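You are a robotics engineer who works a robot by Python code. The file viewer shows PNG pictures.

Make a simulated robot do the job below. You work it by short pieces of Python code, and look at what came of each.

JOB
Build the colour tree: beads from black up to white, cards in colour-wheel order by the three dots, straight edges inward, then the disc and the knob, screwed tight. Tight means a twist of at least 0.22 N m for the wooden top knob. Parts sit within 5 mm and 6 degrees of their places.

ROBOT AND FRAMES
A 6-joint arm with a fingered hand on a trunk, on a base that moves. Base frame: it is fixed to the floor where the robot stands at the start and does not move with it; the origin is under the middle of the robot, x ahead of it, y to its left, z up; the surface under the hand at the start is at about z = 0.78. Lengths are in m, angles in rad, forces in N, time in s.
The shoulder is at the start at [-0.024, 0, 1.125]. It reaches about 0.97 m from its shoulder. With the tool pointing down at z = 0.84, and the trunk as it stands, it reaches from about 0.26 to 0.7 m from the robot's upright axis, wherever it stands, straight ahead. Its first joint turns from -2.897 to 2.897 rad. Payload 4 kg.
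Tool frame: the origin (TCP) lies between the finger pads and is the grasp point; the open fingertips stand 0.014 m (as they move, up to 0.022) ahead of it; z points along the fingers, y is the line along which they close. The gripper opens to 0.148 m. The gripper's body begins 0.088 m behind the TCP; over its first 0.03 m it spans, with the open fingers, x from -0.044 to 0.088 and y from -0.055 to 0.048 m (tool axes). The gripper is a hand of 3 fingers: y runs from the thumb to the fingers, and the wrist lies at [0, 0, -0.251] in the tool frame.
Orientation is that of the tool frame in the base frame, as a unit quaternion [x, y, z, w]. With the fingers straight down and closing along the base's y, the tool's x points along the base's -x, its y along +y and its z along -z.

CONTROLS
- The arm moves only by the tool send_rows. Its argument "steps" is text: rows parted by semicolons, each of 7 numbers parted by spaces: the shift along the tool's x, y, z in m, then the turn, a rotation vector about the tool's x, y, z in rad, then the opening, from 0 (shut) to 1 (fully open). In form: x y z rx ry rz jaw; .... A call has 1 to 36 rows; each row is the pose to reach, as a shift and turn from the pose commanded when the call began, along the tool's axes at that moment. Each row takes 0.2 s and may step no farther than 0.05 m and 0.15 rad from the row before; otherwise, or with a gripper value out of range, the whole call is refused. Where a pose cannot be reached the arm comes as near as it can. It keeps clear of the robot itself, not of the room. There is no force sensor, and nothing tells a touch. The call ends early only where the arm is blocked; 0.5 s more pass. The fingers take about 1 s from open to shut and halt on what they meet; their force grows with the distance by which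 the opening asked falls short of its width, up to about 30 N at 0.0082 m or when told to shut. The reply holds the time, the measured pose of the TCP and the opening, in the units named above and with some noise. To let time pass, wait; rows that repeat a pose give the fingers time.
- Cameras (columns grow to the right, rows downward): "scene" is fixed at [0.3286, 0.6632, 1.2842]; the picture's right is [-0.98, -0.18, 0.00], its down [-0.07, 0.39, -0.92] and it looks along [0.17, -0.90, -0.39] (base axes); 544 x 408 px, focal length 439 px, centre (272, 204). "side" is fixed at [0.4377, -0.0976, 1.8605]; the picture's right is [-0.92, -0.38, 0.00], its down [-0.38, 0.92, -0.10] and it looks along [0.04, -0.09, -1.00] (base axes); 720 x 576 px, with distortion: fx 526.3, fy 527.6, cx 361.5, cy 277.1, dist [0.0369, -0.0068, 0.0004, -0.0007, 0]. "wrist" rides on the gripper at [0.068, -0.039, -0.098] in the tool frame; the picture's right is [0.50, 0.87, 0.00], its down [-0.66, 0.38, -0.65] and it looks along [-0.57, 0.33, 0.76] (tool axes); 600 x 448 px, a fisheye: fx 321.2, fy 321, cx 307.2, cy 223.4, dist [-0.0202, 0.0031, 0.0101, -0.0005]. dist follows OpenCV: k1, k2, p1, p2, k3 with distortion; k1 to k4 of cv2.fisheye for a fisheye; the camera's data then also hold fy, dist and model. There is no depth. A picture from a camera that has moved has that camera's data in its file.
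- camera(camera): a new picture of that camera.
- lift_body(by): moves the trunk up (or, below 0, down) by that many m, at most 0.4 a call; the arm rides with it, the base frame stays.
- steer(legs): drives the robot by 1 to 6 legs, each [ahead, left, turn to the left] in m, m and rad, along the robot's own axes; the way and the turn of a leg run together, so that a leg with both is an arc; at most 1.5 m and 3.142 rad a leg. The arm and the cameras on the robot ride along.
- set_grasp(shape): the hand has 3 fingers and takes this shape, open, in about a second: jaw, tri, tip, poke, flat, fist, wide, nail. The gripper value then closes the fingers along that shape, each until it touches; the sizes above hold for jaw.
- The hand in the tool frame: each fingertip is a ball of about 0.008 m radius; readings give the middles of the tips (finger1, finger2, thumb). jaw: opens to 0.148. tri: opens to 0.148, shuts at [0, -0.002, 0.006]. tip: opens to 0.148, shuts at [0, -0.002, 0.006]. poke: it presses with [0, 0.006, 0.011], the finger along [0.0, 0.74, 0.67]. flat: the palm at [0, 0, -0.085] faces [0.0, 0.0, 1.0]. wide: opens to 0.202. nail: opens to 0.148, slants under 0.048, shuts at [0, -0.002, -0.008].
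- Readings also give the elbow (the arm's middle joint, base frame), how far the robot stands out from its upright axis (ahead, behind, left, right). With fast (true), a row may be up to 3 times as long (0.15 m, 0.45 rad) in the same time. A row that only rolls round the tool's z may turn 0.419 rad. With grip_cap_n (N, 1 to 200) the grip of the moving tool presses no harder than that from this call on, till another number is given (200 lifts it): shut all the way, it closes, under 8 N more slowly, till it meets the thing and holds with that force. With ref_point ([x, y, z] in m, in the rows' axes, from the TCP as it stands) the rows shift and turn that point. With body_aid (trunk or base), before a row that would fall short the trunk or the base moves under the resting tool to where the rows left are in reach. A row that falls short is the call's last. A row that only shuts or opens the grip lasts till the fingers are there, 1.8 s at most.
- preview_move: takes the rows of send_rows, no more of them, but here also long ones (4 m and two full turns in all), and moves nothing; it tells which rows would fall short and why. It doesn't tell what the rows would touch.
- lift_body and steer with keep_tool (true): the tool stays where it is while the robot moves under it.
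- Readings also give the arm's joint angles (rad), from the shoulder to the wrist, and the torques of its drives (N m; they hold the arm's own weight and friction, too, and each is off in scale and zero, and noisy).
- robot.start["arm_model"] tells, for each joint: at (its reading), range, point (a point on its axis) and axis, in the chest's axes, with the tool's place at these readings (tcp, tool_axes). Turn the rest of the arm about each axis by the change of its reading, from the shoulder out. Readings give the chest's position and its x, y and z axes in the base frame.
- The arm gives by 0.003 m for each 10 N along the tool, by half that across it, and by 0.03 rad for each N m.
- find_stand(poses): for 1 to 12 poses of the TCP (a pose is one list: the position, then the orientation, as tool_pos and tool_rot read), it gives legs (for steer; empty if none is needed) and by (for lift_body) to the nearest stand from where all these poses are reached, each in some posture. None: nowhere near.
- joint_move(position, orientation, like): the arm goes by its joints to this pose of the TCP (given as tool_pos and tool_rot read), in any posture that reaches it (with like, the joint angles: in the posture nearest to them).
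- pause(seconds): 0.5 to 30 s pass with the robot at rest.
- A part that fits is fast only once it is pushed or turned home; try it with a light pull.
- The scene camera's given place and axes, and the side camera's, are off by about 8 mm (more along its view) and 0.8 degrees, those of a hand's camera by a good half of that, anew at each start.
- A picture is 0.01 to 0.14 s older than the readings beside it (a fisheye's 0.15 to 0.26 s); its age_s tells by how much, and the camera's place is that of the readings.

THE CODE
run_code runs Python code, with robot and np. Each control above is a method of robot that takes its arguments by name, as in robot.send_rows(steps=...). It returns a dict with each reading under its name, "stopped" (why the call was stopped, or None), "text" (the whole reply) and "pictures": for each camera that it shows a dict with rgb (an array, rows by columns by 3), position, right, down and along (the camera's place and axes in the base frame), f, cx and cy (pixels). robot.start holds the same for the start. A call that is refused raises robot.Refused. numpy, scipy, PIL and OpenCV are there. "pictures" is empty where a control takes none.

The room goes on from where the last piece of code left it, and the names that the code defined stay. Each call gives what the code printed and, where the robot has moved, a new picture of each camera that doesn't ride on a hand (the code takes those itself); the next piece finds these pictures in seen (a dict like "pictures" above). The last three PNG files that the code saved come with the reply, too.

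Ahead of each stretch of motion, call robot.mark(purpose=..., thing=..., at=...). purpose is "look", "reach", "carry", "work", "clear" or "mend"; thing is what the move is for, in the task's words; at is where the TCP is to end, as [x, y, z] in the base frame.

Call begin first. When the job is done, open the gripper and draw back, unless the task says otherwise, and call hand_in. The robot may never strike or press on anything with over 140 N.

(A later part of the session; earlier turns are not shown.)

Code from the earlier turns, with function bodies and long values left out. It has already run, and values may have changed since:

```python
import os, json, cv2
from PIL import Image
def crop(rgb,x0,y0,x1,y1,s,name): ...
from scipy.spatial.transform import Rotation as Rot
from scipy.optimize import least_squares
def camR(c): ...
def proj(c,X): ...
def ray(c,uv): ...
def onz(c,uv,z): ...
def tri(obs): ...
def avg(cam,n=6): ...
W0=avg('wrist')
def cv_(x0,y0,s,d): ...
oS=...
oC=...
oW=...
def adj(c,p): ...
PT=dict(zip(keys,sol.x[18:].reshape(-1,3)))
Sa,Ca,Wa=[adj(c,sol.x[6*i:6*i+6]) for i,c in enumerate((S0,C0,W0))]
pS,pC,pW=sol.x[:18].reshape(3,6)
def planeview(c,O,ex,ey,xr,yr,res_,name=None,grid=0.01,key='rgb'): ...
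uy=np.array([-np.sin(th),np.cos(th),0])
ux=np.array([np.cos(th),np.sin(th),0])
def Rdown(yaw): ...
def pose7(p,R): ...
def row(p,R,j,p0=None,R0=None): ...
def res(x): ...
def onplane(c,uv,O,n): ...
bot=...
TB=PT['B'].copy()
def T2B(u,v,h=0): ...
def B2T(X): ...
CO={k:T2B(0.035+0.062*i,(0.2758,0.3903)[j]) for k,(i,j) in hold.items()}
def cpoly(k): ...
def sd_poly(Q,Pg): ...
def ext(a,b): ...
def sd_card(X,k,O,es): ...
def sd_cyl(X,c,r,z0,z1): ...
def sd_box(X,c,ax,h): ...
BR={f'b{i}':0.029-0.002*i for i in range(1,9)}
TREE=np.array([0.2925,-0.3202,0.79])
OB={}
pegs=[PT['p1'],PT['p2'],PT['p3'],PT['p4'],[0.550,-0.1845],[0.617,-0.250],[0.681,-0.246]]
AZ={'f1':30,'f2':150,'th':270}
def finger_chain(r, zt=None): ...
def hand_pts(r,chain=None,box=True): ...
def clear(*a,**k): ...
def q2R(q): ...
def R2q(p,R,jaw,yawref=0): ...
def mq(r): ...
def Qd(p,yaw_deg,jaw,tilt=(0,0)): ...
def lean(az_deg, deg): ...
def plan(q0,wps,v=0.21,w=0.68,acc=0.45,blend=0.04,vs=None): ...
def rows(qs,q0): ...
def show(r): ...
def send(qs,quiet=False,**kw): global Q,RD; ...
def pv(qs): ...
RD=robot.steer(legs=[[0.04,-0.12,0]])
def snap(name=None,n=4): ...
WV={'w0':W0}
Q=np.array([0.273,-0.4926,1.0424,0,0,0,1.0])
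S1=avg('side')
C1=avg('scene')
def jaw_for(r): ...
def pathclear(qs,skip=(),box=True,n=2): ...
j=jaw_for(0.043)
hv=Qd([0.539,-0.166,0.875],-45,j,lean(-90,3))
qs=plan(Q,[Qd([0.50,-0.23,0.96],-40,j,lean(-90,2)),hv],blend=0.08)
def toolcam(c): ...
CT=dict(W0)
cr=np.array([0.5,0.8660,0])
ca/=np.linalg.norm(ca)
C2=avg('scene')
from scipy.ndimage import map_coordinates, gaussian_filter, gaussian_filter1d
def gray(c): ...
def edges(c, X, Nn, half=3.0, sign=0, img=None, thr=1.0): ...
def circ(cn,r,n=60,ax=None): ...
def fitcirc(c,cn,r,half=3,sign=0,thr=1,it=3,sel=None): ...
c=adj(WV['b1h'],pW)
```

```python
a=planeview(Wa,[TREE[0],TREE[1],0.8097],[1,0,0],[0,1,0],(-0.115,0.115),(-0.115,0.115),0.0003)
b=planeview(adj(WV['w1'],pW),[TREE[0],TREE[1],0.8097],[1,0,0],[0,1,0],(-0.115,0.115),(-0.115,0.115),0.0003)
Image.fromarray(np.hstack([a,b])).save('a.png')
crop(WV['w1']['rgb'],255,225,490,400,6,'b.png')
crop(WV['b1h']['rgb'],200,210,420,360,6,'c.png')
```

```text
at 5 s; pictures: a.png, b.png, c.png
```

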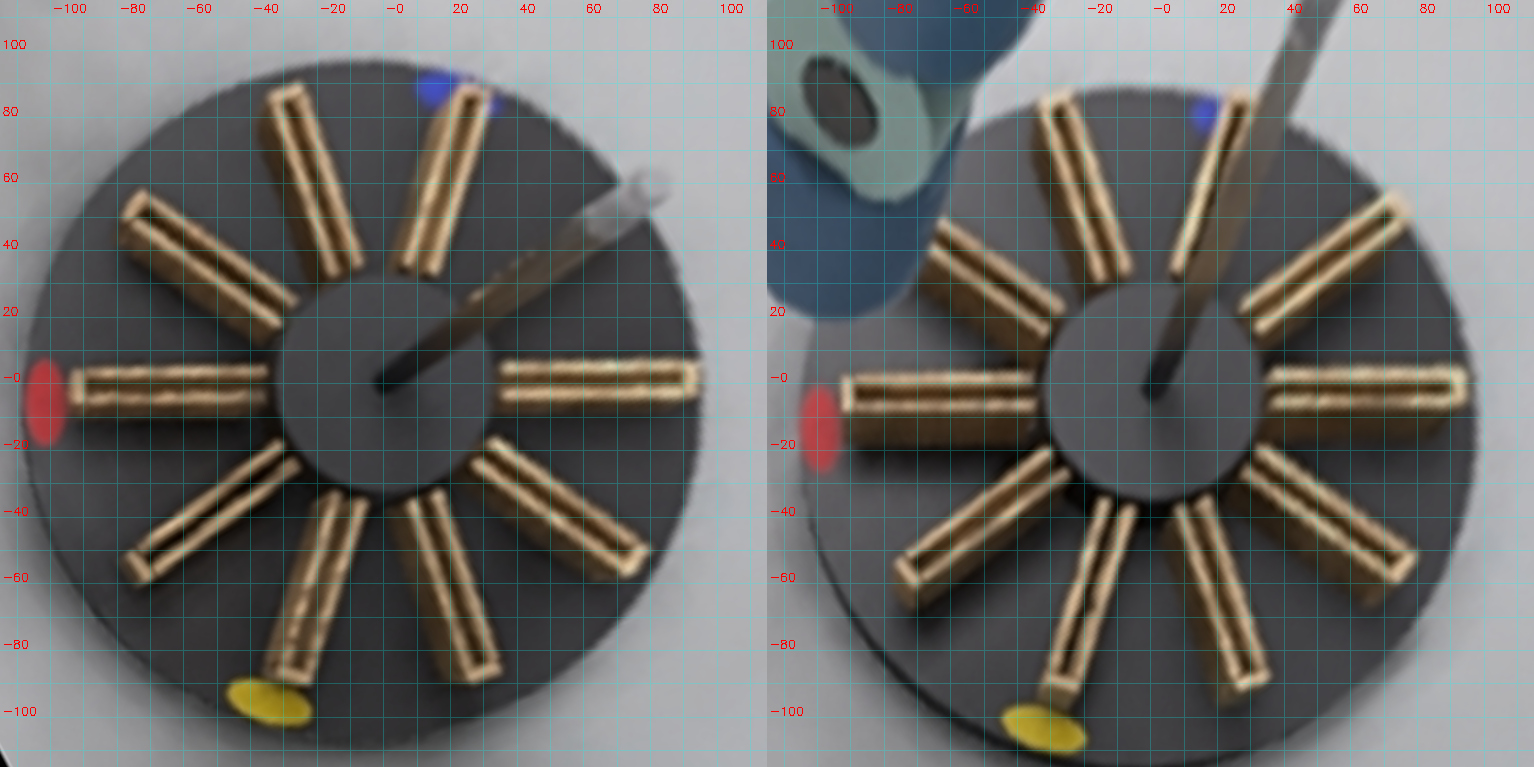

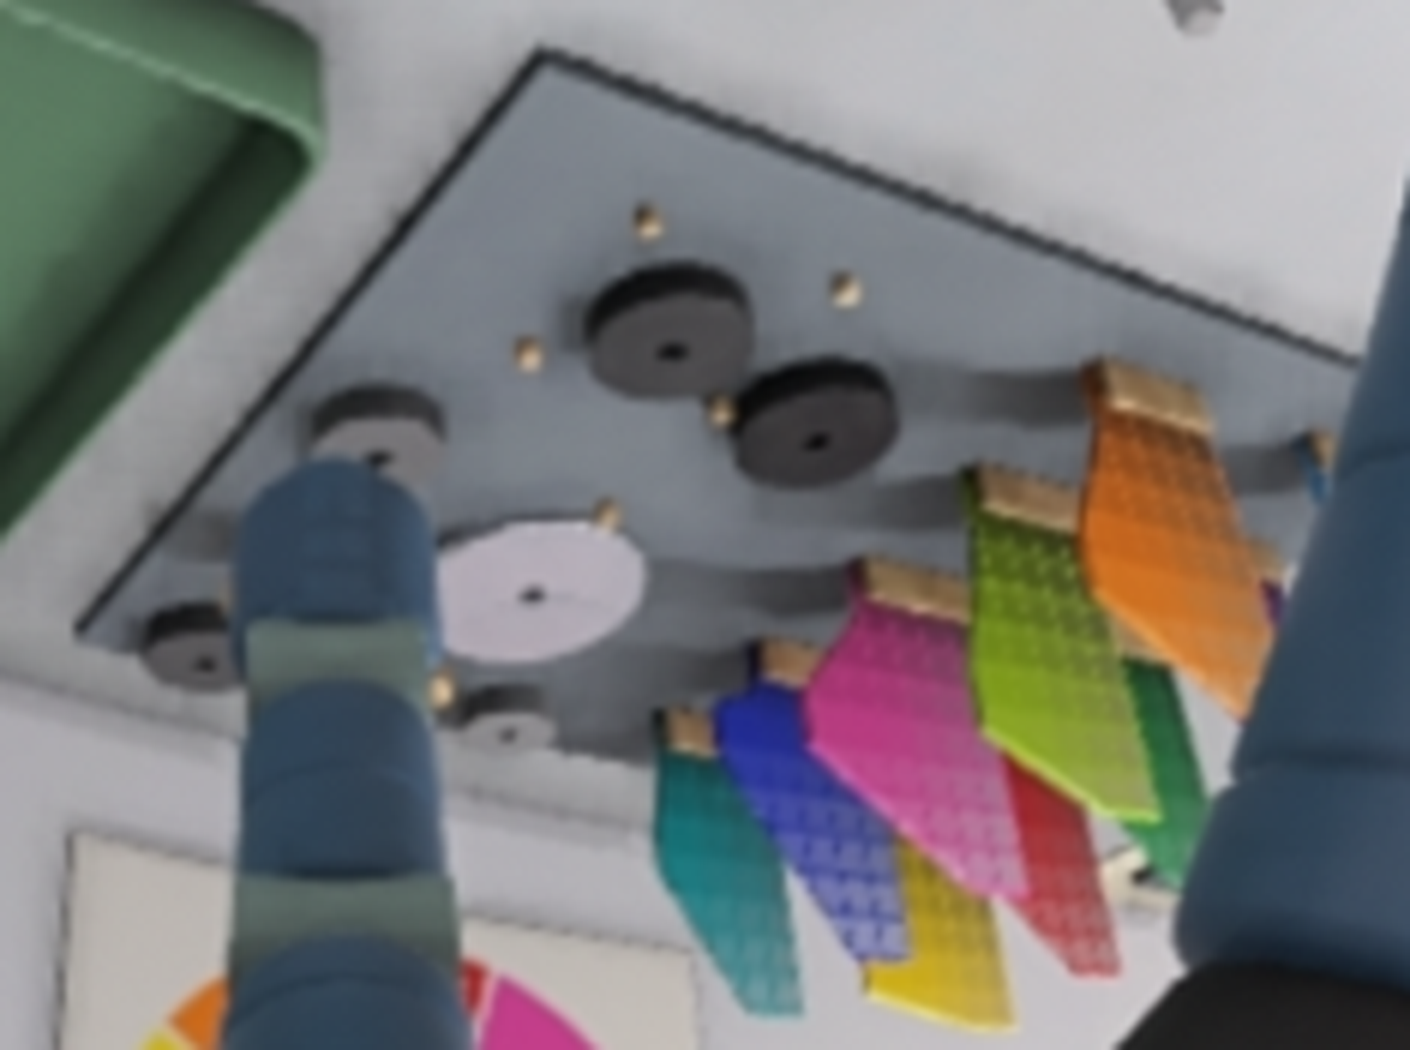

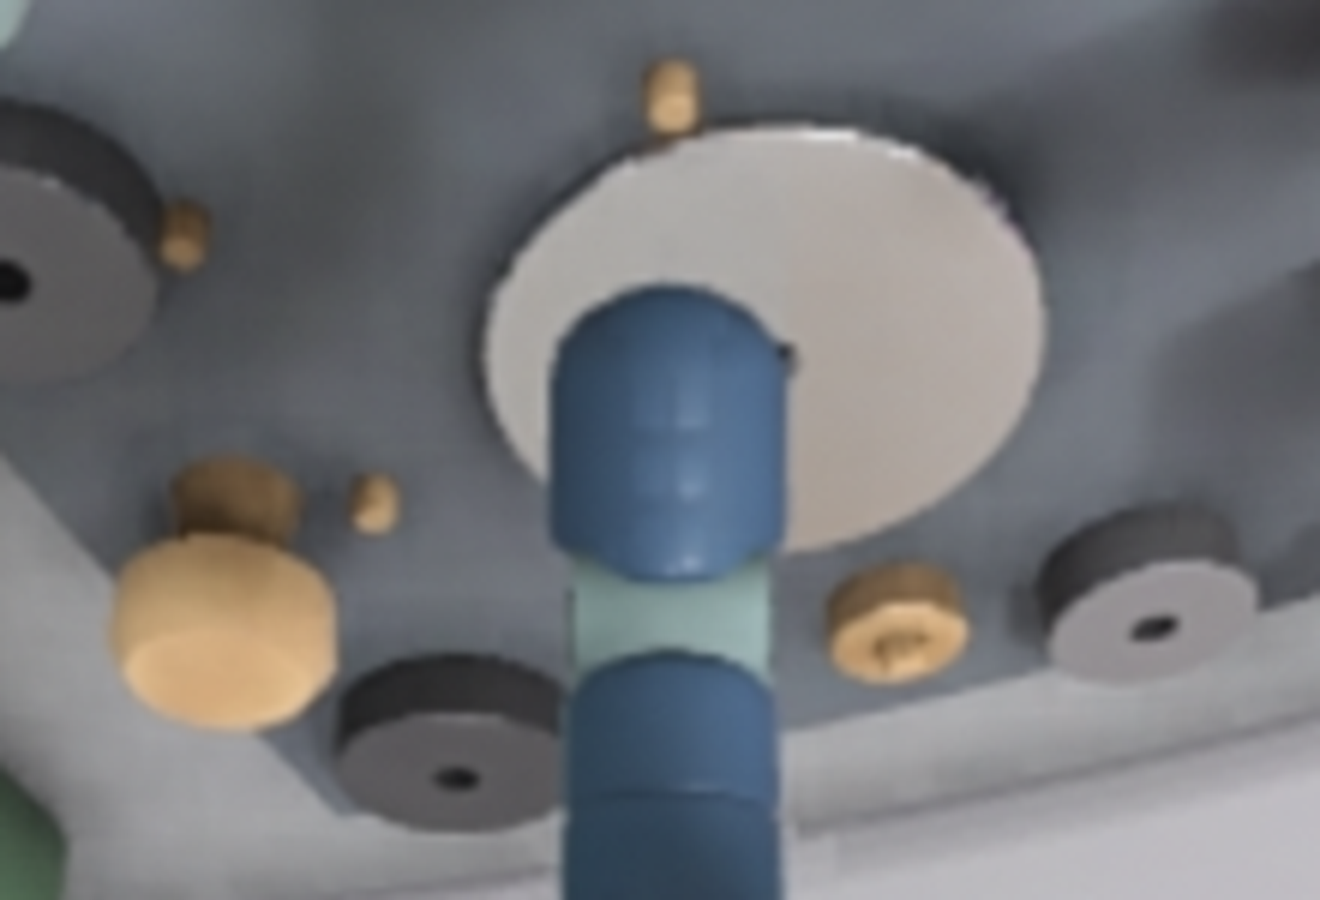

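```python
from scipy.sparse import lil_matrix
G=dict(tx=0.2925,ty=-0.3202,tth=np.radians(0.6),zs=0.8097,zh=0.8097,rhub=0.033,wall=0.0037,rend=0.0925,zb=0.802,rh=0.0042,zrod=0.936,
       Bx=PT['B'][0],By=PT['B'][1],trth=np.radians(3.7),ztr=0.7866,LU=0.326,LV=0.414,zd=0.795,dx=PT['disc'][0],dy=PT['disc'][1],rdisc=0.04)
for k in BR: G[k+'x'],G[k+'y']=PT[k][:2]
for i,n in enumerate('xyzabc'): G['he'+n]=pW[i]; G['S'+n]=pS[i]; G['C'+n]=pC[i]
G.update(ox=0,oy=0,oth=0)
G0=dict(G)
def six(g,p): return np.array([g[p+n] for n in 'xyzabc'])
def feat(name,g):
    "returns 3D points, outward normals"
    t=name[0]
    if t=='hole': return circ([g[name[1]+'x'],g[name[1]+'y'],g['zb']],g['rh'],16)
    if t=='disc': return circ([g['dx'],g['dy'],g['zd']],g['rdisc'],60)
    if t=='dhole': return circ([g['dx'],g['dy'],g['zd']],g['rh'],12)
    if t=='hub': return circ([g['tx'],g['ty'],g['zh']],g['rhub'],60)
    if t=='slots':
        a=g['tth']+np.arange(10)*np.pi/5; e=np.c_[np.cos(a),np.sin(a),0*a]; n=np.c_[-np.sin(a),np.cos(a),0*a]; O=np.array([g['tx'],g['ty'],g['zs']])
        X=[];N=[]
        for s in (-1,1):
            for r in np.linspace(0.04,0.086,8): X.append(O+e*r+n*s*g['wall']); N.append(n*s)
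        for s in (-.0012,0.0012): X.append(O+e*g['rend']+n*s); N.append(e)
        return np.vstack(X),np.vstack(N)
    if t=='tray':
        u=np.array([np.cos(g['trth']),np.sin(g['trth']),0]); v=np.array([-u[1],u[0],0]); O=np.array([g['Bx'],g['By'],g['ztr']]); s=np.linspace(0.03,0.97,30)[:,None]
        X=np.vstack([O+v*s*g['LV'],O+u*s*g['LU'],O+u*g['LU']+v*s*g['LV'],O+v*g['LV']+u*s*g['LU']]); N=np.repeat(np.array([-u,-v,u,v]),30,0); return X,N
def ridges(c,X,Nn,half):
    g=c['rgbf'][...,0]; uv=proj(c,X); n=proj(c,X+Nn*1e-4)-uv; sc_=np.linalg.norm(n,axis=1)/1e-4
    tg=proj(c,X+np.cross(Nn,[0,0,1])*1e-4)-uv; tg/=np.linalg.norm(tg,axis=1)[:,None]; n2=np.c_[-tg[:,1],tg[:,0]]; sc_=np.abs((n*n2).sum(1))/1e-4
    ts=np.arange(-10,10.01,0.125); pts=uv[:,None]+n2[:,None]*ts[None,:,None]
    pr=sum(map_coordinates(g,[pts[...,1]+k*tg[:,1:2],pts[...,0]+k*tg[:,0:1]],order=3,mode='nearest') for k in (-1,0,1))/3
    d=gaussian_filter1d(pr,5,axis=1,order=1)*8; out=np.zeros(len(X)); st=np.zeros(len(X))
    for i in range(len(X)):
        h=int(round(max(0.0015*sc_[i],0.8)*8)); h=min(h,40); s=np.minimum(np.roll(d[i],h),-np.roll(d[i],-h))*0.5+(np.roll(d[i],h)-np.roll(d[i],-h))*0.25; s[np.abs(ts)>half]=-1e9
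        k=s.argmax(); out[i]=ts[k]; st[i]=s[k]
    e=uv+n2*out[:,None]; H,W_=g.shape; ins=(uv[:,0]>4)&(uv[:,0]<W_-5)&(uv[:,1]>4)&(uv[:,1]<H-5)
    col=c['rgbf'][np.clip(e[:,1].round().astype(int),0,H-1),np.clip(e[:,0].round().astype(int),0,W_-1)]
    wood=(col[:,0]>col[:,2]*1.15)&(col[:,0]>col[:,1]*1.03)&(col[:,0]<col[:,1]*1.45)&(col[:,2]>col[:,0]*0.45)
    return e,n2,(st>6)&(np.abs(out)<half-0.1)&ins&wood
def viewcam(vn,g):
    c=VIEWS[vn]['c']
    if vn[0]=='S': return adj(c,six(g,'S'))
    if vn[0]=='C': return adj(c,six(g,'C'))
    d=adj(c,six(g,'he')); p=six(g,vn+'_') if vn+'_x' in g else np.zeros(6)
    if vn=='w0': p=p+np.array([g['ox'],g['oy'],0,0,0,g['oth']])
    Rr=Rot.from_rotvec(p[3:]).as_matrix(); d['position']=d['position']+p[:3]; d['right'],d['down'],d['along']=camR(d)@Rr.T; return d
def detect(vn,g,half):
    V=VIEWS[vn]; gray(V['c']); c=viewcam(vn,g); V['obs']=[]
    for f in V['feats']:
        X,N=feat(f,g)
        if f[0]=='slots': e,n,ok=ridges(c,X,N,half)
        else:
            sign={'hole':1,'dhole':1,'hub':-1,'disc':-1,'tray':0}[f[0]]
            if f[0]=='tray':
                facing=((c['position']-X)*N).sum(1)>0
                e1,s1,o1=edges(c,X,N,half,-1,thr=3); e2,s2,o2=edges(c,X,N,half,1,thr=5)
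                e=np.where(facing[:,None],e1,e2); ok=np.where(facing,False,o2)
            else: e,st,ok=edges(c,X,N,half,sign,thr=2.5)
            uv=proj(c,X); tg=proj(c,X+np.cross(N,[0,0,1])*1e-4)-uv; tg/=np.linalg.norm(tg,axis=1)[:,None]; n=np.c_[-tg[:,1],tg[:,0]]
        ok&=((X-c['position'])@camR(c)[2]>0.02)
        if ok.sum()>2: V['obs'].append((f,np.where(ok)[0],e[ok],n[ok]))
def ptX(k,g):
    if k in BR: return np.array([g[k+'x'],g[k+'y'],g['zb']])
    if k=='rt': return np.array([g['tx'],g['ty'],g['zrod']])
    return np.array([g['P'+k+a] for a in 'xyz'])
def vres(vn,g):
    V=VIEWS[vn]; c=viewcam(vn,g); r=[np.zeros(0)]
    for f,i,e,n in V.get('obs',[]):
        X=feat(f,g)[0][i]; r.append(((proj(c,X)-e)*n).sum(1)/(0.45 if f[0] in('hole','dhole') else 0.7))
    for k,uv in V.get('pts',{}).items(): r.append((proj(c,ptX(k,g))[0]-uv)/V.get('ps',0.4))
    return np.concatenate(r)
def prior(k):
    if k[:2]=='he' and len(k)==3: return 0,(0.003 if k[2] in 'xyz' else 0.005)
    if k[0] in 'SC' and len(k)==2: return 0,({'x':.005,'y':.005,'z':.01}.get(k[1],0.008))
    if k[-2:-1]=='_': return 0,(0.0004 if k[-1] in 'xyz' else 0.0012)
    if k in('ox','oy'): return 0,0.002
    if k=='oth': return 0,0.003
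    return G0.get(k,G[k]),(0.02 if k not in('rh','wall','rhub','rend','rdisc') else 0.002)
def solve(vns,free,extra=None):
    x0=np.array([G[k] for k in free]); pm,ps_=np.array([prior(k) for k in free]).T
    def mk(x): g=dict(G); g.update(zip(free,x)); return g
    x=x0.copy()
    for it in range(8):
        g=mk(x); H=np.diag(1/ps_**2); b=-(x-pm)/ps_**2; tot=0
        blocks=[(vn,(lambda g,vn=vn:vres(vn,g))) for vn in vns]+([('extra',extra)] if extra else [])
        for vn,fn in blocks:
            r=fn(g); w=1/(1+(r/(1.0 if it>1 else 3))**2); J=np.zeros((len(r),len(x))); tot+=np.log1p(r**2).sum()
            for i,k in enumerate(free):
                if k[-2:-1]=='_' and k[:-2]!=vn and vn!='extra': continue
                if vn!='extra' and ((len(k)==2 and k[0] in 'SC' and vn[0]!=k[0]) or (k[:2]=='he' and vn[0] in 'SC')): continue
                g2=dict(g); g2[k]+=1e-6; J[:,i]=(fn(g2)-r)/1e-6
            H+=J.T@(J*w[:,None]); b-=J.T@(w*r)
        dx=np.linalg.solve(H,b); x+=dx
        if np.abs(dx).max()<1e-5 and it>2: break
    G.update(zip(free,x)); return dict(zip(free,np.sqrt(np.diag(np.linalg.inv(H)))))
def addview(vn,c,feats,pts=None,ps=0.4):
    VIEWS[vn]=dict(c=c,feats=feats,pts=pts or {},ps=ps)
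    if vn[0] not in 'SC':
        for n in 'xyzabc': G[vn+'_'+n]=0.
VIEWS={}
hs=lambda *ks:[('hole',k) for k in ks]
PK=['B','A','C','p1','p2','p3','p4','disc']
for k in PK:
    for a,v in zip('xyz',PT[k]): G['P'+k+a]=v
sub=lambda d:{k:v for k,v in d.items() if k in PK or k in BR or k=='rt'}
addview('S1',S1,[('slots',),('disc',),('tray',)],sub(oS)); addview('C1',C1,[('tray',)],sub(oC))
oW['rt']=np.array([310+373/20-.5,170+733/20-.5])
addview('w0',W0,[('slots',),('hub',),('tray',)],sub(oW))
addview('w1',WV['w1'],[('slots',),('hub',),('tray',)],cv_(255,225,6,dict(B=(543,66),p1=(647,221),p2=(846,290),p3=(527,354),b2=(672,351),b1=(817,441),b4=(377,458),b3=(205,663),b5=(508,735),disc=(532,594),p4=(607,516),rt=(1198,17))))
addview('b1h',WV['b1h'],[('tray',)],{**cv_(200,210,6,dict(b3=(457,777),b5=(1154,628),p4=(673,103))),**cv_(0,0,2,dict(b1=(646.2,274.2),b4=(400.5,513.5),B=(141,211),p1=(290,227),p2=(486,134)))})
allfree=lambda:[k for k in G]
sd=solve(list(VIEWS),[k for k in G])
VIEWS['b1h']['feats']+=hs('b1','b3','b4','b5','b7')+[('disc',)]
for half in (2.5,1.5,1.2):
    for vn in VIEWS: detect(vn,G,half)
    sd=solve(list(VIEWS),[k for k in G])
def rep(ks): print(' '.join(f'{k}={G[k]*1000:.2f}±{sd.get(k,0)*1000:.2f}' for k in ks))
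rep([k for k in G if k[0]!='P'])
for vn in VIEWS: r=vres(vn,G); print(vn,len(r),np.median(np.abs(r)).round(2))
```

```text
tx=295.77±1.56 ty=-322.33±1.57 tth=14.38±2.49 zs=806.38±2.43 zh=805.82±2.44 rhub=33.01±0.13 wall=3.93±0.05 rend=92.64±0.28 zb=798.89±2.42 rh=4.14±0.06 zrod=934.21±2.39 Bx=461.56±1.37 By=-319.38±1.47 trth=65.30±2.66 ztr=782.98±2.47 LU=335.98±1.20 LV=424.22±1.38 zd=788.72±2.49 dx=668.42±1.43 dy=-179.68±1.45 rdisc=40.39±0.19 b1x=544.68±1.42 b1y=-156.43±1.56 b2x=529.88±1.43 b2y=-226.77±1.49 b3x=760.65±1.38 b3y=-258.47±1.30 b4x=616.31±1.26 b4y=-274.53±1.31 b5x=754.78±1.52 b5y=-129.23±1.56 b6x=631.34±1.83 b6y=73.55±2.15 b7x=571.43±1.69 b7y=24.93±2.01 b8x=516.09±1.72 b8y=-10.75±2.02 hex=-2.78±1.59 Sx=-2.88±3.15 Cx=-1.77±3.20 hey=-0.02±1.87 Sy=2.24±3.24 Cy=1.04±2.79 hez=-1.88±2.11 Sz=8.06±3.54 Cz=-9.81±4.15 hea=-2.66±1.25 Sa=-2.90±2.96 Ca=1.04±1.91 heb=2.43±1.85 Sb=-7.89±2.85 Cb=-1.39±2.51 hec=-2.80±2.04 Sc=7.02±2.41 Cc=2.17±2.16 ox=0.14±0.68 oy=-0.96±0.77 oth=0.18±1.52 w0_x=0.01±0.39 w0_y=-0.04±0.39 w0_z=-0.09±0.36 w0_a=0.25±1.00 w0_b=0.80±0.93 w0_c=0.03±1.13 w1_x=0.00±0.39 w1_y=0.05±0.39 w1_z=0.08±0.36 w1_a=0.20±1.00 w1_b=-0.41±0.94 w1_c=0.74±1.01 b1h_x=-0.05±0.39 b1h_y=-0.05±0.39 b1h_z=0.03±0.37 b1h_a=-0.63±1.06 b1h_b=-0.07±0.98 b1h_c=-0.56±1.03
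S1 359 0.18
C1 81 0.25
w0 268 0.18
w1 267 0.18
b1h 173 0.3
at 5 s; pictures: none, as the robot has not moved
```

```python
def overlay(c,items,name,box=(0,0,600,448),s=2):
    im=np.array(Image.fromarray(c['rgb']).crop(box).resize((int((box[2]-box[0])*s),int((box[3]-box[1])*s)),Image.LANCZOS))
    for uv,col in items:
        for p in np.atleast_2d(uv):
            if np.all(np.isfinite(p)) and np.abs(p).max()<5000: cv2.circle(im,(int(((p[0]+.5-box[0])*s-.5)*16),int(((p[1]+.5-box[1])*s-.5)*16)),20,col,-1,cv2.LINE_AA,4)
    Image.fromarray(im).save(name)
def sil(c,cen,rho,t):
    d=cen-c['position']; D=np.linalg.norm(d); d/=D; a=camR(c)[0]-d*(camR(c)[0]@d); a/=np.linalg.norm(a); b=np.cross(d,a)
    E=np.cos(t)[:,None]*a+np.sin(t)[:,None]*b
    return cen-d*rho**2/D+E*rho*np.sqrt(1-rho**2/D**2),E
ct=adj(CT,six(G,'he')); it=[]
for t in WV['b1h']['rd']['fingertips']:
    it.append((proj(ct,sil(ct,np.array(t),0.009,np.linspace(0,6.28,30))[0]),(255,0,0)))
overlay(WV['b1h'],it,'a.png',(150,110,490,330),4)
it=[]
for t in WV['w1']['rd']['fingertips']:
    it.append((proj(ct,sil(ct,np.array(t),0.009,np.linspace(0,6.28,30))[0]),(255,0,0)))
overlay(WV['w1'],it,'b.png',(70,80,550,350),3)
cc=viewcam('b1h',G); overlay(WV['b1h'],[(proj(cc,feat(f,G)[0]),(255,0,0)) for f in VIEWS['b1h']['feats']]+[(o[2],(0,255,0)) for o in VIEWS['b1h']['obs']],'c.png')
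```

```text
at 5 s; pictures: a.png, b.png, c.png
```

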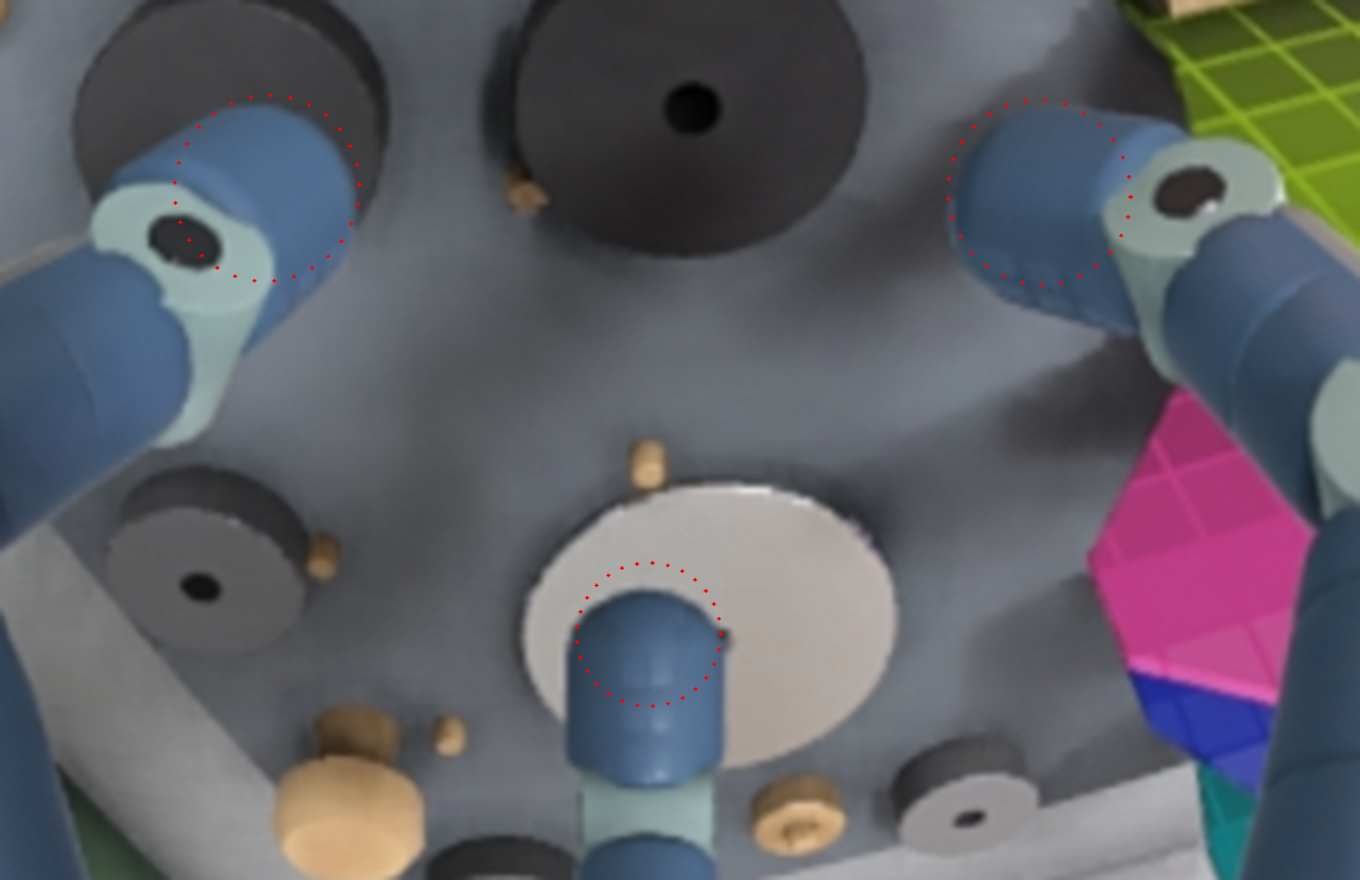

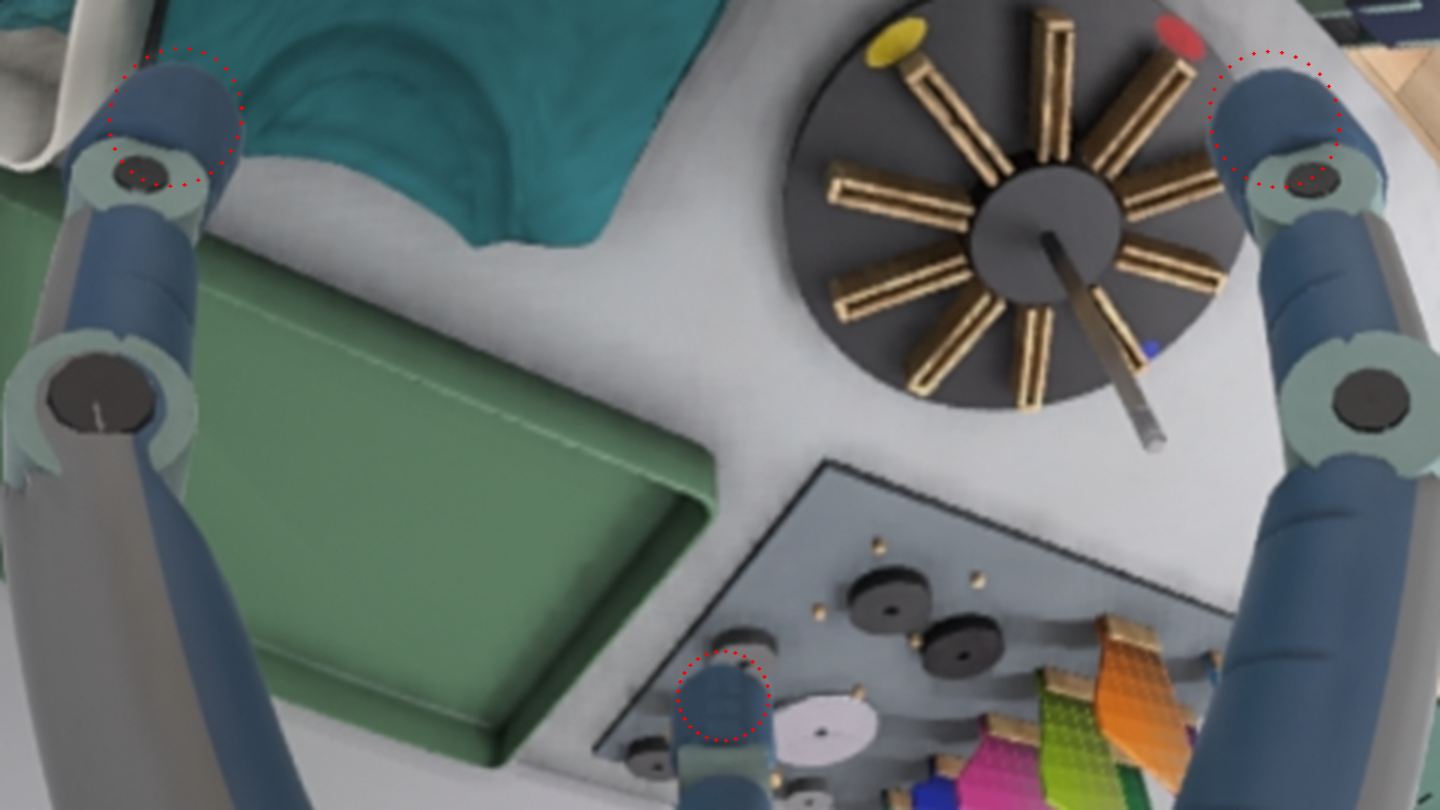

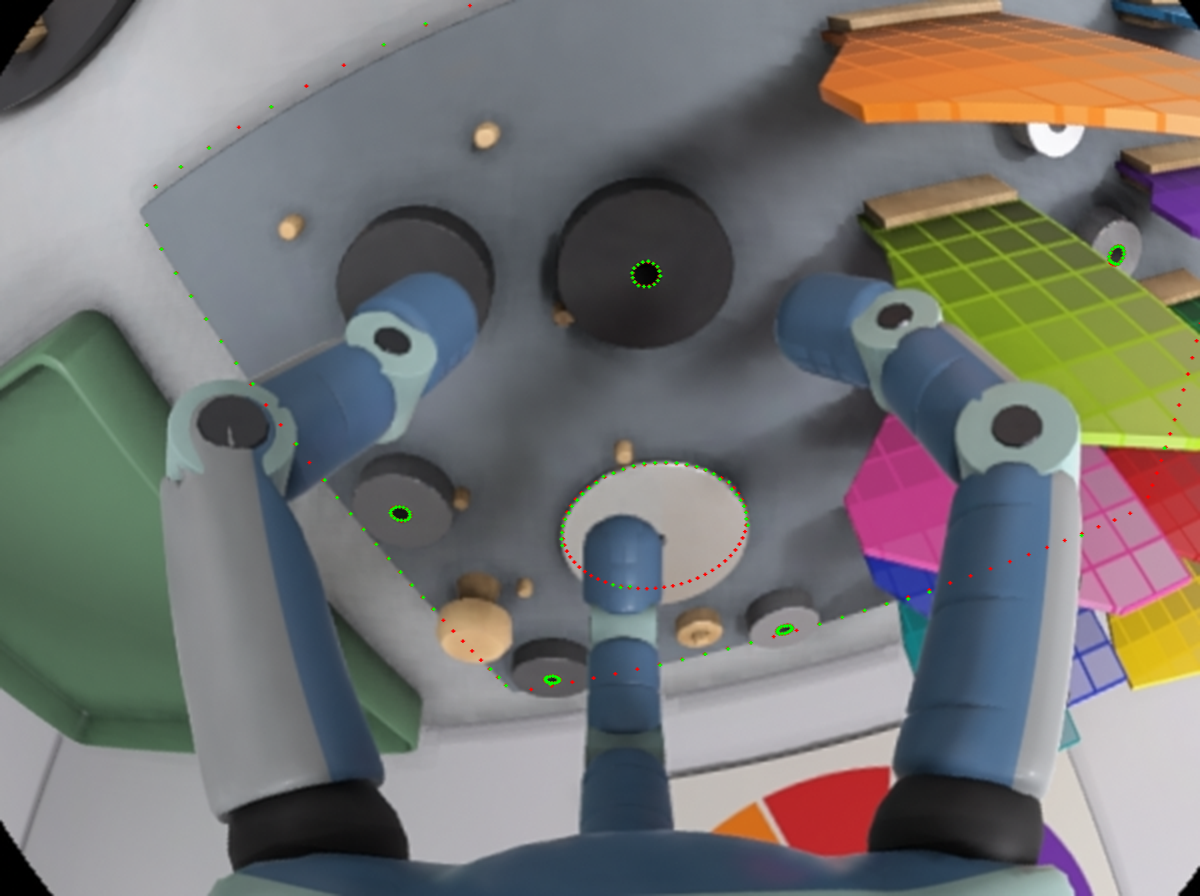

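```python
for vn in VIEWS: VIEWS[vn]['feats']=[f for f in VIEWS[vn]['feats'] if f[0] not in('tray','disc')]
for half in (1.5,1.2):
    for vn in VIEWS: detect(vn,G,half)
    sd=solve(list(VIEWS),[k for k in G])
rep(['tx','ty','zs','zb','zrod','b1x','b1y','b2x','b2y','PBz','PAz','PCz','Pp1z']+['he'+n for n in 'xyzabc'])
def finger_chain(r,f='f1'):
    rs=[0.008,0.043,0.082]
    if f=='th': j2=[(0.046,-0.040),(0.058,-0.045),(0.062,-0.047)]; j3=[(0.022,-0.014),(0.0455,-0.017),(0.073,-0.018)]
    else: j2=[(0.052,-0.043),(0.061,-0.047),(0.065,-0.049)]; j3=[(0.029,-0.010),(0.055,-0.017),(0.076,-0.019)]
    it=lambda a:[np.interp(r,rs,np.array(a)[:,i]) for i in (0,1)]
    return np.array([(0.036,-0.088),it(j2),it(j3),(r,0.0062)])
def hand_pts(r,chain=None,box=True):
    Pn=[];Rr=[];L=[]
    for f,az in AZ.items():
        ch=finger_chain(r,f) if chain is None else chain[f]
        e=np.array([np.cos(np.radians(az)),np.sin(np.radians(az)),0])
        for i in range(3):
            for t in np.linspace(0,1,7):
                q=ch[i]*(1-t)+ch[i+1]*t; Pn.append(e*q[0]+[0,0,q[1]]); Rr.append(0.010 if i<2 else 0.0085); L.append(f)
    for z in (-0.086,-0.1,-0.118,-0.136):
        for t in np.linspace(0,2*np.pi,72,endpoint=False):
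            c,s=np.cos(t),np.sin(t); k=1/max(abs(c),abs(s)) if box else 1
            Pn.append([(0.044 if box else 0.049)*c*k,(0.048 if box else 0.049)*s*k,z]); Rr.append(0); L.append('palm')
    for x in np.linspace(-.03,.03,7):
        for y in np.linspace(-.03,.03,7): Pn.append([x,y,-0.085]); Rr.append(0); L.append('palm')
    e=np.array([0.866,-0.5,0])
    for rr,z,R_ in ((0.05,-0.112,0.006),(0.06,-0.112,0.006),(0.080,-0.104,0.014),(0.088,-0.112,0.014)):
        Pn.append(e*rr+[0,0,z]); Rr.append(R_); L.append('cam')
    return np.array(Pn),np.array(Rr),np.array(L)
# card bottoms/tops as BA points
for k in bot:
    X=CO[k]+[0,0,0]; G.setdefault('dummy',0)
def sync():
    global TB,ux,uy,TREE
    old=np.array([PT0[k] for k in SY]); new=np.array([ptX(k,G) for k in SY])
    a=old[:,:2]-old[:,:2].mean(0); b=new[:,:2]-new[:,:2].mean(0); za=a[:,0]+1j*a[:,1]; zb_=b[:,0]+1j*b[:,1]; m=(za.conj()@zb_)/(za.conj()@za)
    def tf(X):
        z=(X[0]-old[:,0].mean()+1j*(X[1]-old[:,1].mean()))*m; return np.array([z.real+new[:,0].mean(),z.imag+new[:,1].mean()])
    dz=G['zb']-0.802
    for k in CO: CO[k]=np.r_[tf(CO0[k]),0.7866+dz]
    for k in BR: PT[k]=ptX(k,G)
    for i,p in enumerate(pegs): OB[f'peg{i}']=lambda X,p=tf(p):sd_cyl(X,p,0.0037,0.7866+dz,0.797+dz)
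    for k in BR: OB[k]=lambda X,k=k:sd_cyl(X,PT[k],BR[k],0.7866+dz,0.802+dz)
    OB['stand']=lambda X,p=tf([0.741,-0.173]):sd_cyl(X,p,0.0125,0.7866+dz,0.803+dz)
    OB['disc']=lambda X,p=tf(PT0['disc']):sd_cyl(X,p,0.04,0.78,0.806+dz)
    OB['knob']=lambda X,p=tf(PT0['knob']):sd_cyl(X,p,0.018,0.78,0.826+dz)
    TREE=np.array([G['tx'],G['ty'],0.79]); TB=np.r_[tf(PT0['B']),0.7866+dz]
    print('scale',abs(m),'rot',np.degrees(np.angle(m)),'dz',dz)
G.pop('dummy'); PT0={k:v.copy() for k,v in PT.items()}; CO0={k:v.copy() for k,v in CO.items()}; SY=list(BR)+['p1','p2','p3','B']
sync()
for yd in (-55,-50,-45,-40):
  for tl in (0,3,5):
    q=Qd([*PT['b1'][:2],G['zb']+0.001],yd,jaw_for(0.041),lean(-90,tl)); print(yd,tl,clear(q[:3],q2R(q),0.041,skip=['b1']),clear(q[:3],q2R(q),0.041,skip=['b1'],box=False)[0])
```

```text
tx=295.35±1.59 ty=-321.85±1.62 zs=806.44±2.51 zb=799.09±2.49 zrod=934.03±2.46 b1x=544.41±1.45 b1y=-155.73±1.61 b2x=529.58±1.45 b2y=-226.10±1.54 PBz=783.94±2.53 PAz=783.45±2.89 PCz=783.13±2.59 Pp1z=789.11±2.53 hex=-2.50±1.65 hey=-0.84±1.93 hez=-1.75±2.14 hea=-4.71±1.51 heb=3.65±1.98 hec=-2.09±2.14
scale 1.0100215263436318 rot 0.1702681535063911 dz -0.00290549673505347
-55 0 [(-2.5, 'lime', 'f1'), (9.7, 'peg1', 'th'), (12.1, 'orange', 'cam')] (-2.5, 'lime', 'f1')
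-55 3 [(-2.2, 'lime', 'f1'), (9.6, 'peg1', 'th'), (16.0, 'orange', 'cam')] (-2.2, 'lime', 'f1')
-55 5 [(-2.1, 'lime', 'f1'), (9.5, 'peg1', 'th'), (16.6, 'b2', 'th')] (-2.1, 'lime', 'f1')
-50 0 [(-0.1, 'lime', 'palm'), (10.6, 'peg1', 'th'), (13.3, 'b2', 'th')] (1.7, 'lime', 'palm')
-50 3 [(0.2, 'lime', 'palm'), (10.5, 'peg1', 'th'), (13.2, 'b2', 'th')] (2.7, 'lime', 'f1')
-50 5 [(0.4, 'lime', 'palm'), (10.4, 'peg1', 'th'), (13.1, 'b2', 'th')] (3.0, 'lime', 'f1')
-45 0 [(-0.7, 'lime', 'palm'), (10.0, 'b2', 'th'), (12.3, 'peg1', 'th')] (1.7, 'lime', 'palm')
-45 3 [(-0.4, 'lime', 'palm'), (9.8, 'b2', 'th'), (12.2, 'peg1', 'th')] (6.3, 'lime', 'palm')
-45 5 [(-0.2, 'lime', 'palm'), (9.6, 'b2', 'th'), (12.1, 'peg1', 'th')] (7.9, 'lime', 'f1')
-40 0 [(-0.2, 'lime', 'palm'), (6.8, 'b2', 'th'), (14.7, 'peg1', 'th')] (1.7, 'lime', 'palm')
-40 3 [(0.1, 'lime', 'palm'), (6.6, 'b2', 'th'), (14.5, 'peg1', 'th')] (6.3, 'lime', 'palm')
-40 5 [(0.3, 'lime', 'palm'), (6.4, 'b2', 'th'), (14.4, 'peg1', 'th')] (6.4, 'b2', 'th')
at 5 s; pictures: none, as the robot has not moved
```

```python
def tipmodel(vn,fi,g,t):
    c=VIEWS[vn]['c']; tip=np.array(c['rd']['fingertips'][fi]); f=['f1','f2','th'][fi]; r=np.hypot(*tip[:2]); ch=finger_chain(r,f)
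    az=np.radians(AZ[f]); e=np.array([np.cos(az),np.sin(az),0]); d=ch[3]-ch[2]; d/=np.linalg.norm(d); d3=e*d[0]+[0,0,d[1]]
    ct=adj(CT,six(g,'he')); cen=tip+d3*g['tdel']
    X,E=sil(ct,cen,g['trho'],t); return ct,X,E,d3
G['tdel']=-0.002; G['trho']=0.0088; G0['tdel']=0; G0['trho']=0.0085
TT=np.linspace(0,2*np.pi,60,endpoint=False)
def tipdetect(vns,half=5):
    out=[]
    for vn in vns:
        c=VIEWS[vn]['c']; im=c['rgbf']; bl=(im[...,2]-im[...,0])/(im.sum(2)+20)*600
        for fi in range(3):
            ct,X,E,d3=tipmodel(vn,fi,G,TT); v=X[0]-ct['position']; v/=np.linalg.norm(v); dp=d3-v*(d3@v); dp/=np.linalg.norm(dp)
            cc=dict(ct); cc['rgbf']=im; cc['g']=im.mean(2)
            e,st,ok=edges(cc,X,E,half,0,thr=4); ok&=(E@dp>0.0)
            n=proj(ct,X+E*1e-4)-proj(ct,X); n/=np.linalg.norm(n,axis=1)[:,None]
            out.append((vn,fi,TT[ok],e[ok],n[ok]))
    return out
def tipres(g):
    return np.concatenate([((proj(*tipmodel(vn,fi,g,t)[:2])-e)*n).sum(1)/1.2 for vn,fi,t,e,n in TO if len(t)])
for half in (6,3):
    TO=tipdetect(['w0','b1h'],half); sd=solve(list(VIEWS),[k for k in G],extra=tipres)
rep(['tdel','trho','tx','ty','zs','zb','zrod','b1x','b1y','PBz','PAz','PCz']+['he'+n for n in 'xyzabc']); print(np.median(np.abs(tipres(G))))
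for vn,nm,box,s in (('b1h','a.png',(150,110,490,330),4),('w0','b.png',(70,80,550,350),3)):
    overlay(VIEWS[vn]['c'],[(proj(*tipmodel(vn,fi,G,TT)[:2]),(255,0,0)) for fi in range(3)]+[(o[3],(0,255,0)) for o in TO if o[0]==vn],nm,box,s)
```

```text
tdel=-2.67±0.31 trho=9.80±0.10 tx=294.92±0.41 ty=-322.42±0.54 zs=805.39±0.76 zb=798.12±0.74 zrod=933.01±0.69 b1x=543.74±0.50 b1y=-155.69±0.45 PBz=782.93±0.75 PAz=782.65±1.65 PCz=782.09±1.14 hex=-2.86±0.22 hey=-1.95±0.23 hez=-1.38±0.22 hea=-5.15±1.23 heb=4.85±1.39 hec=-4.35±1.00
0.519436829250496
at 5 s; pictures: a.png, b.png
```

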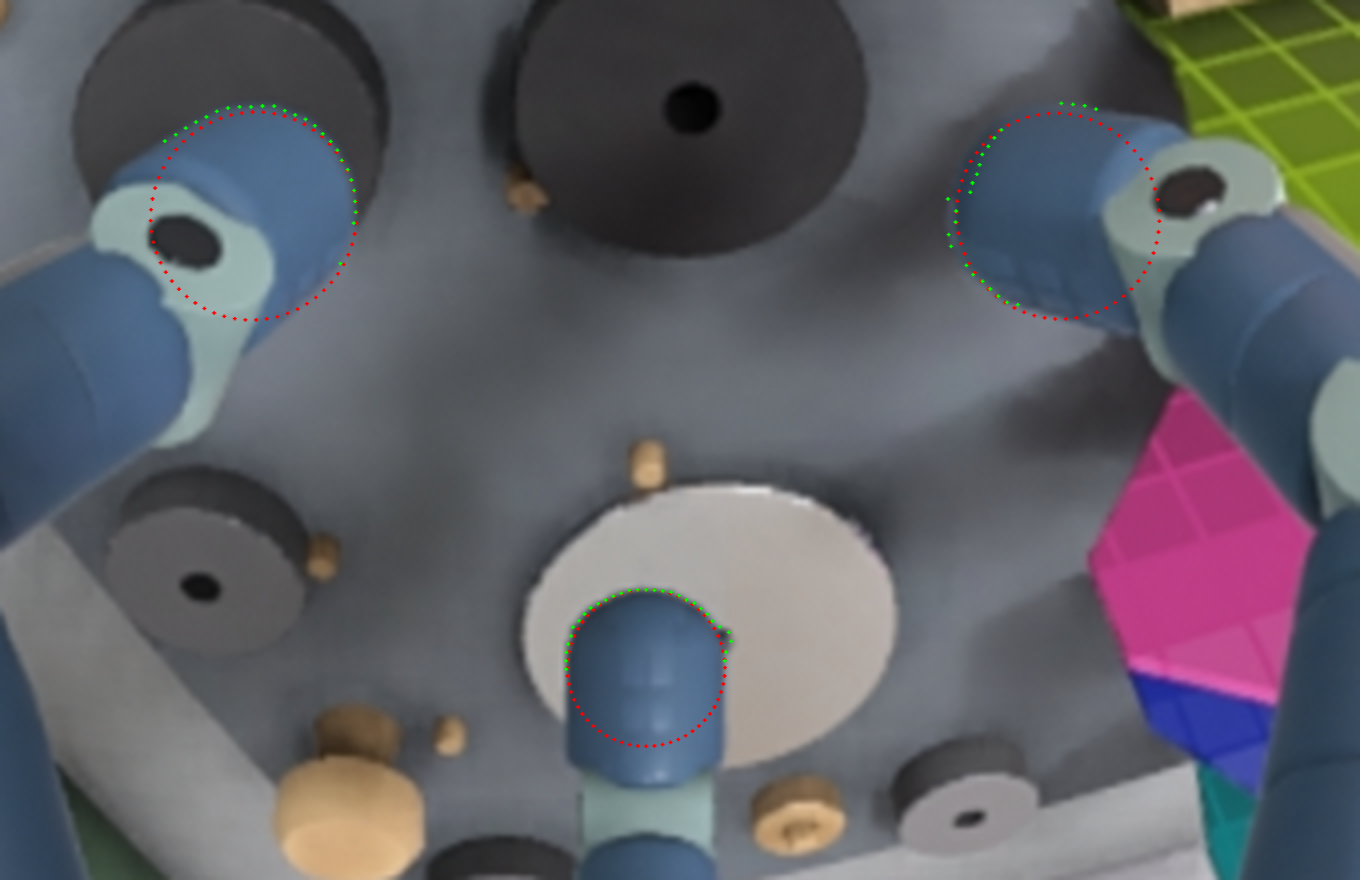

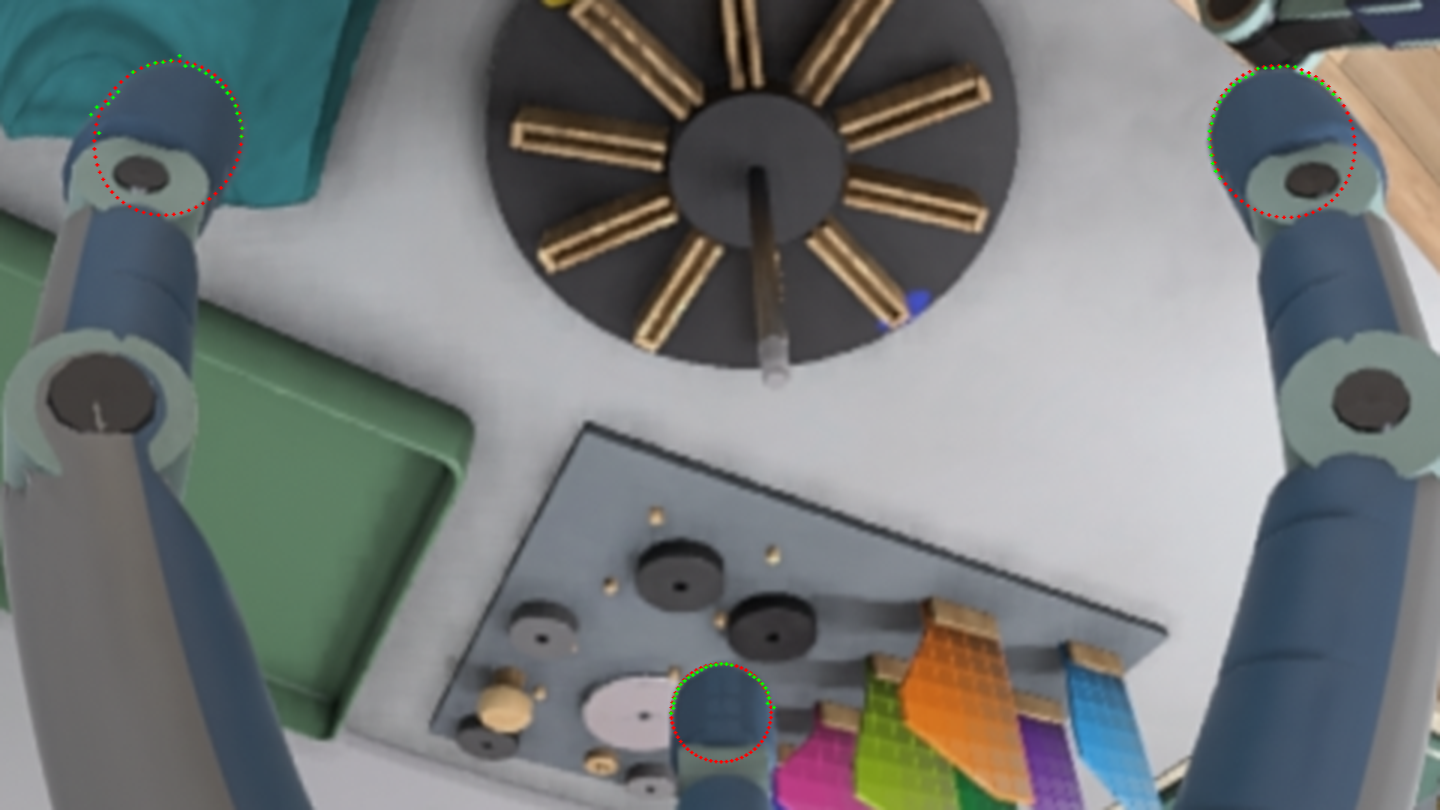

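```python
sync()
def tcp_for(P,q,zt=0.0062): # TCP so that the middle of the tips lies at P
    return np.asarray(P)-q2R(q)[:,2]*zt
g=Qd([0,0,0],-43,jaw_for(0.042),lean(-90,3)); g[:3]=tcp_for([*PT['b1'][:2],0.7955],g)
up=g.copy(); up[2]+=0.03
qs=plan(Q,[up,g],vs=[0.12,0.07],blend=0.02); print(len(qs),pathclear(qs,box=False))
send(qs); c=snap('b1g'); crop(c['rgb'],0,0,600,448,2,'a.png')
```

```text
scale 1.0103130124720403 rot 0.29801009245659055 dz -0.0038817145359005822
5 [(6.4, 'b1', 'f1'), (6.4, 'lime', 'palm'), (22.2, 'b2', 'th'), (28.3, 'orange', 'f1')]
t=6.6 pos=[ 0.5431 -0.1561  0.8044] yaw=-43.0 tilt=[2.9 0.2] err_mm=[-0.6 -0.1  2.7] w=0.0682 stop=None
   tips [[0.0362, 0.0216, 0.0061], [-0.0366, 0.0215, 0.0059], [-0.0002, -0.0421, 0.0059]] j [0.093, 0.768, 0.0, 1.684, 0.112, 0.569, -1.005] tq [0.37, -16.73, -0.83, -4.41, 0.24, -0.16, 0.01]
at 7 s; pictures: scene, side, a.png
```

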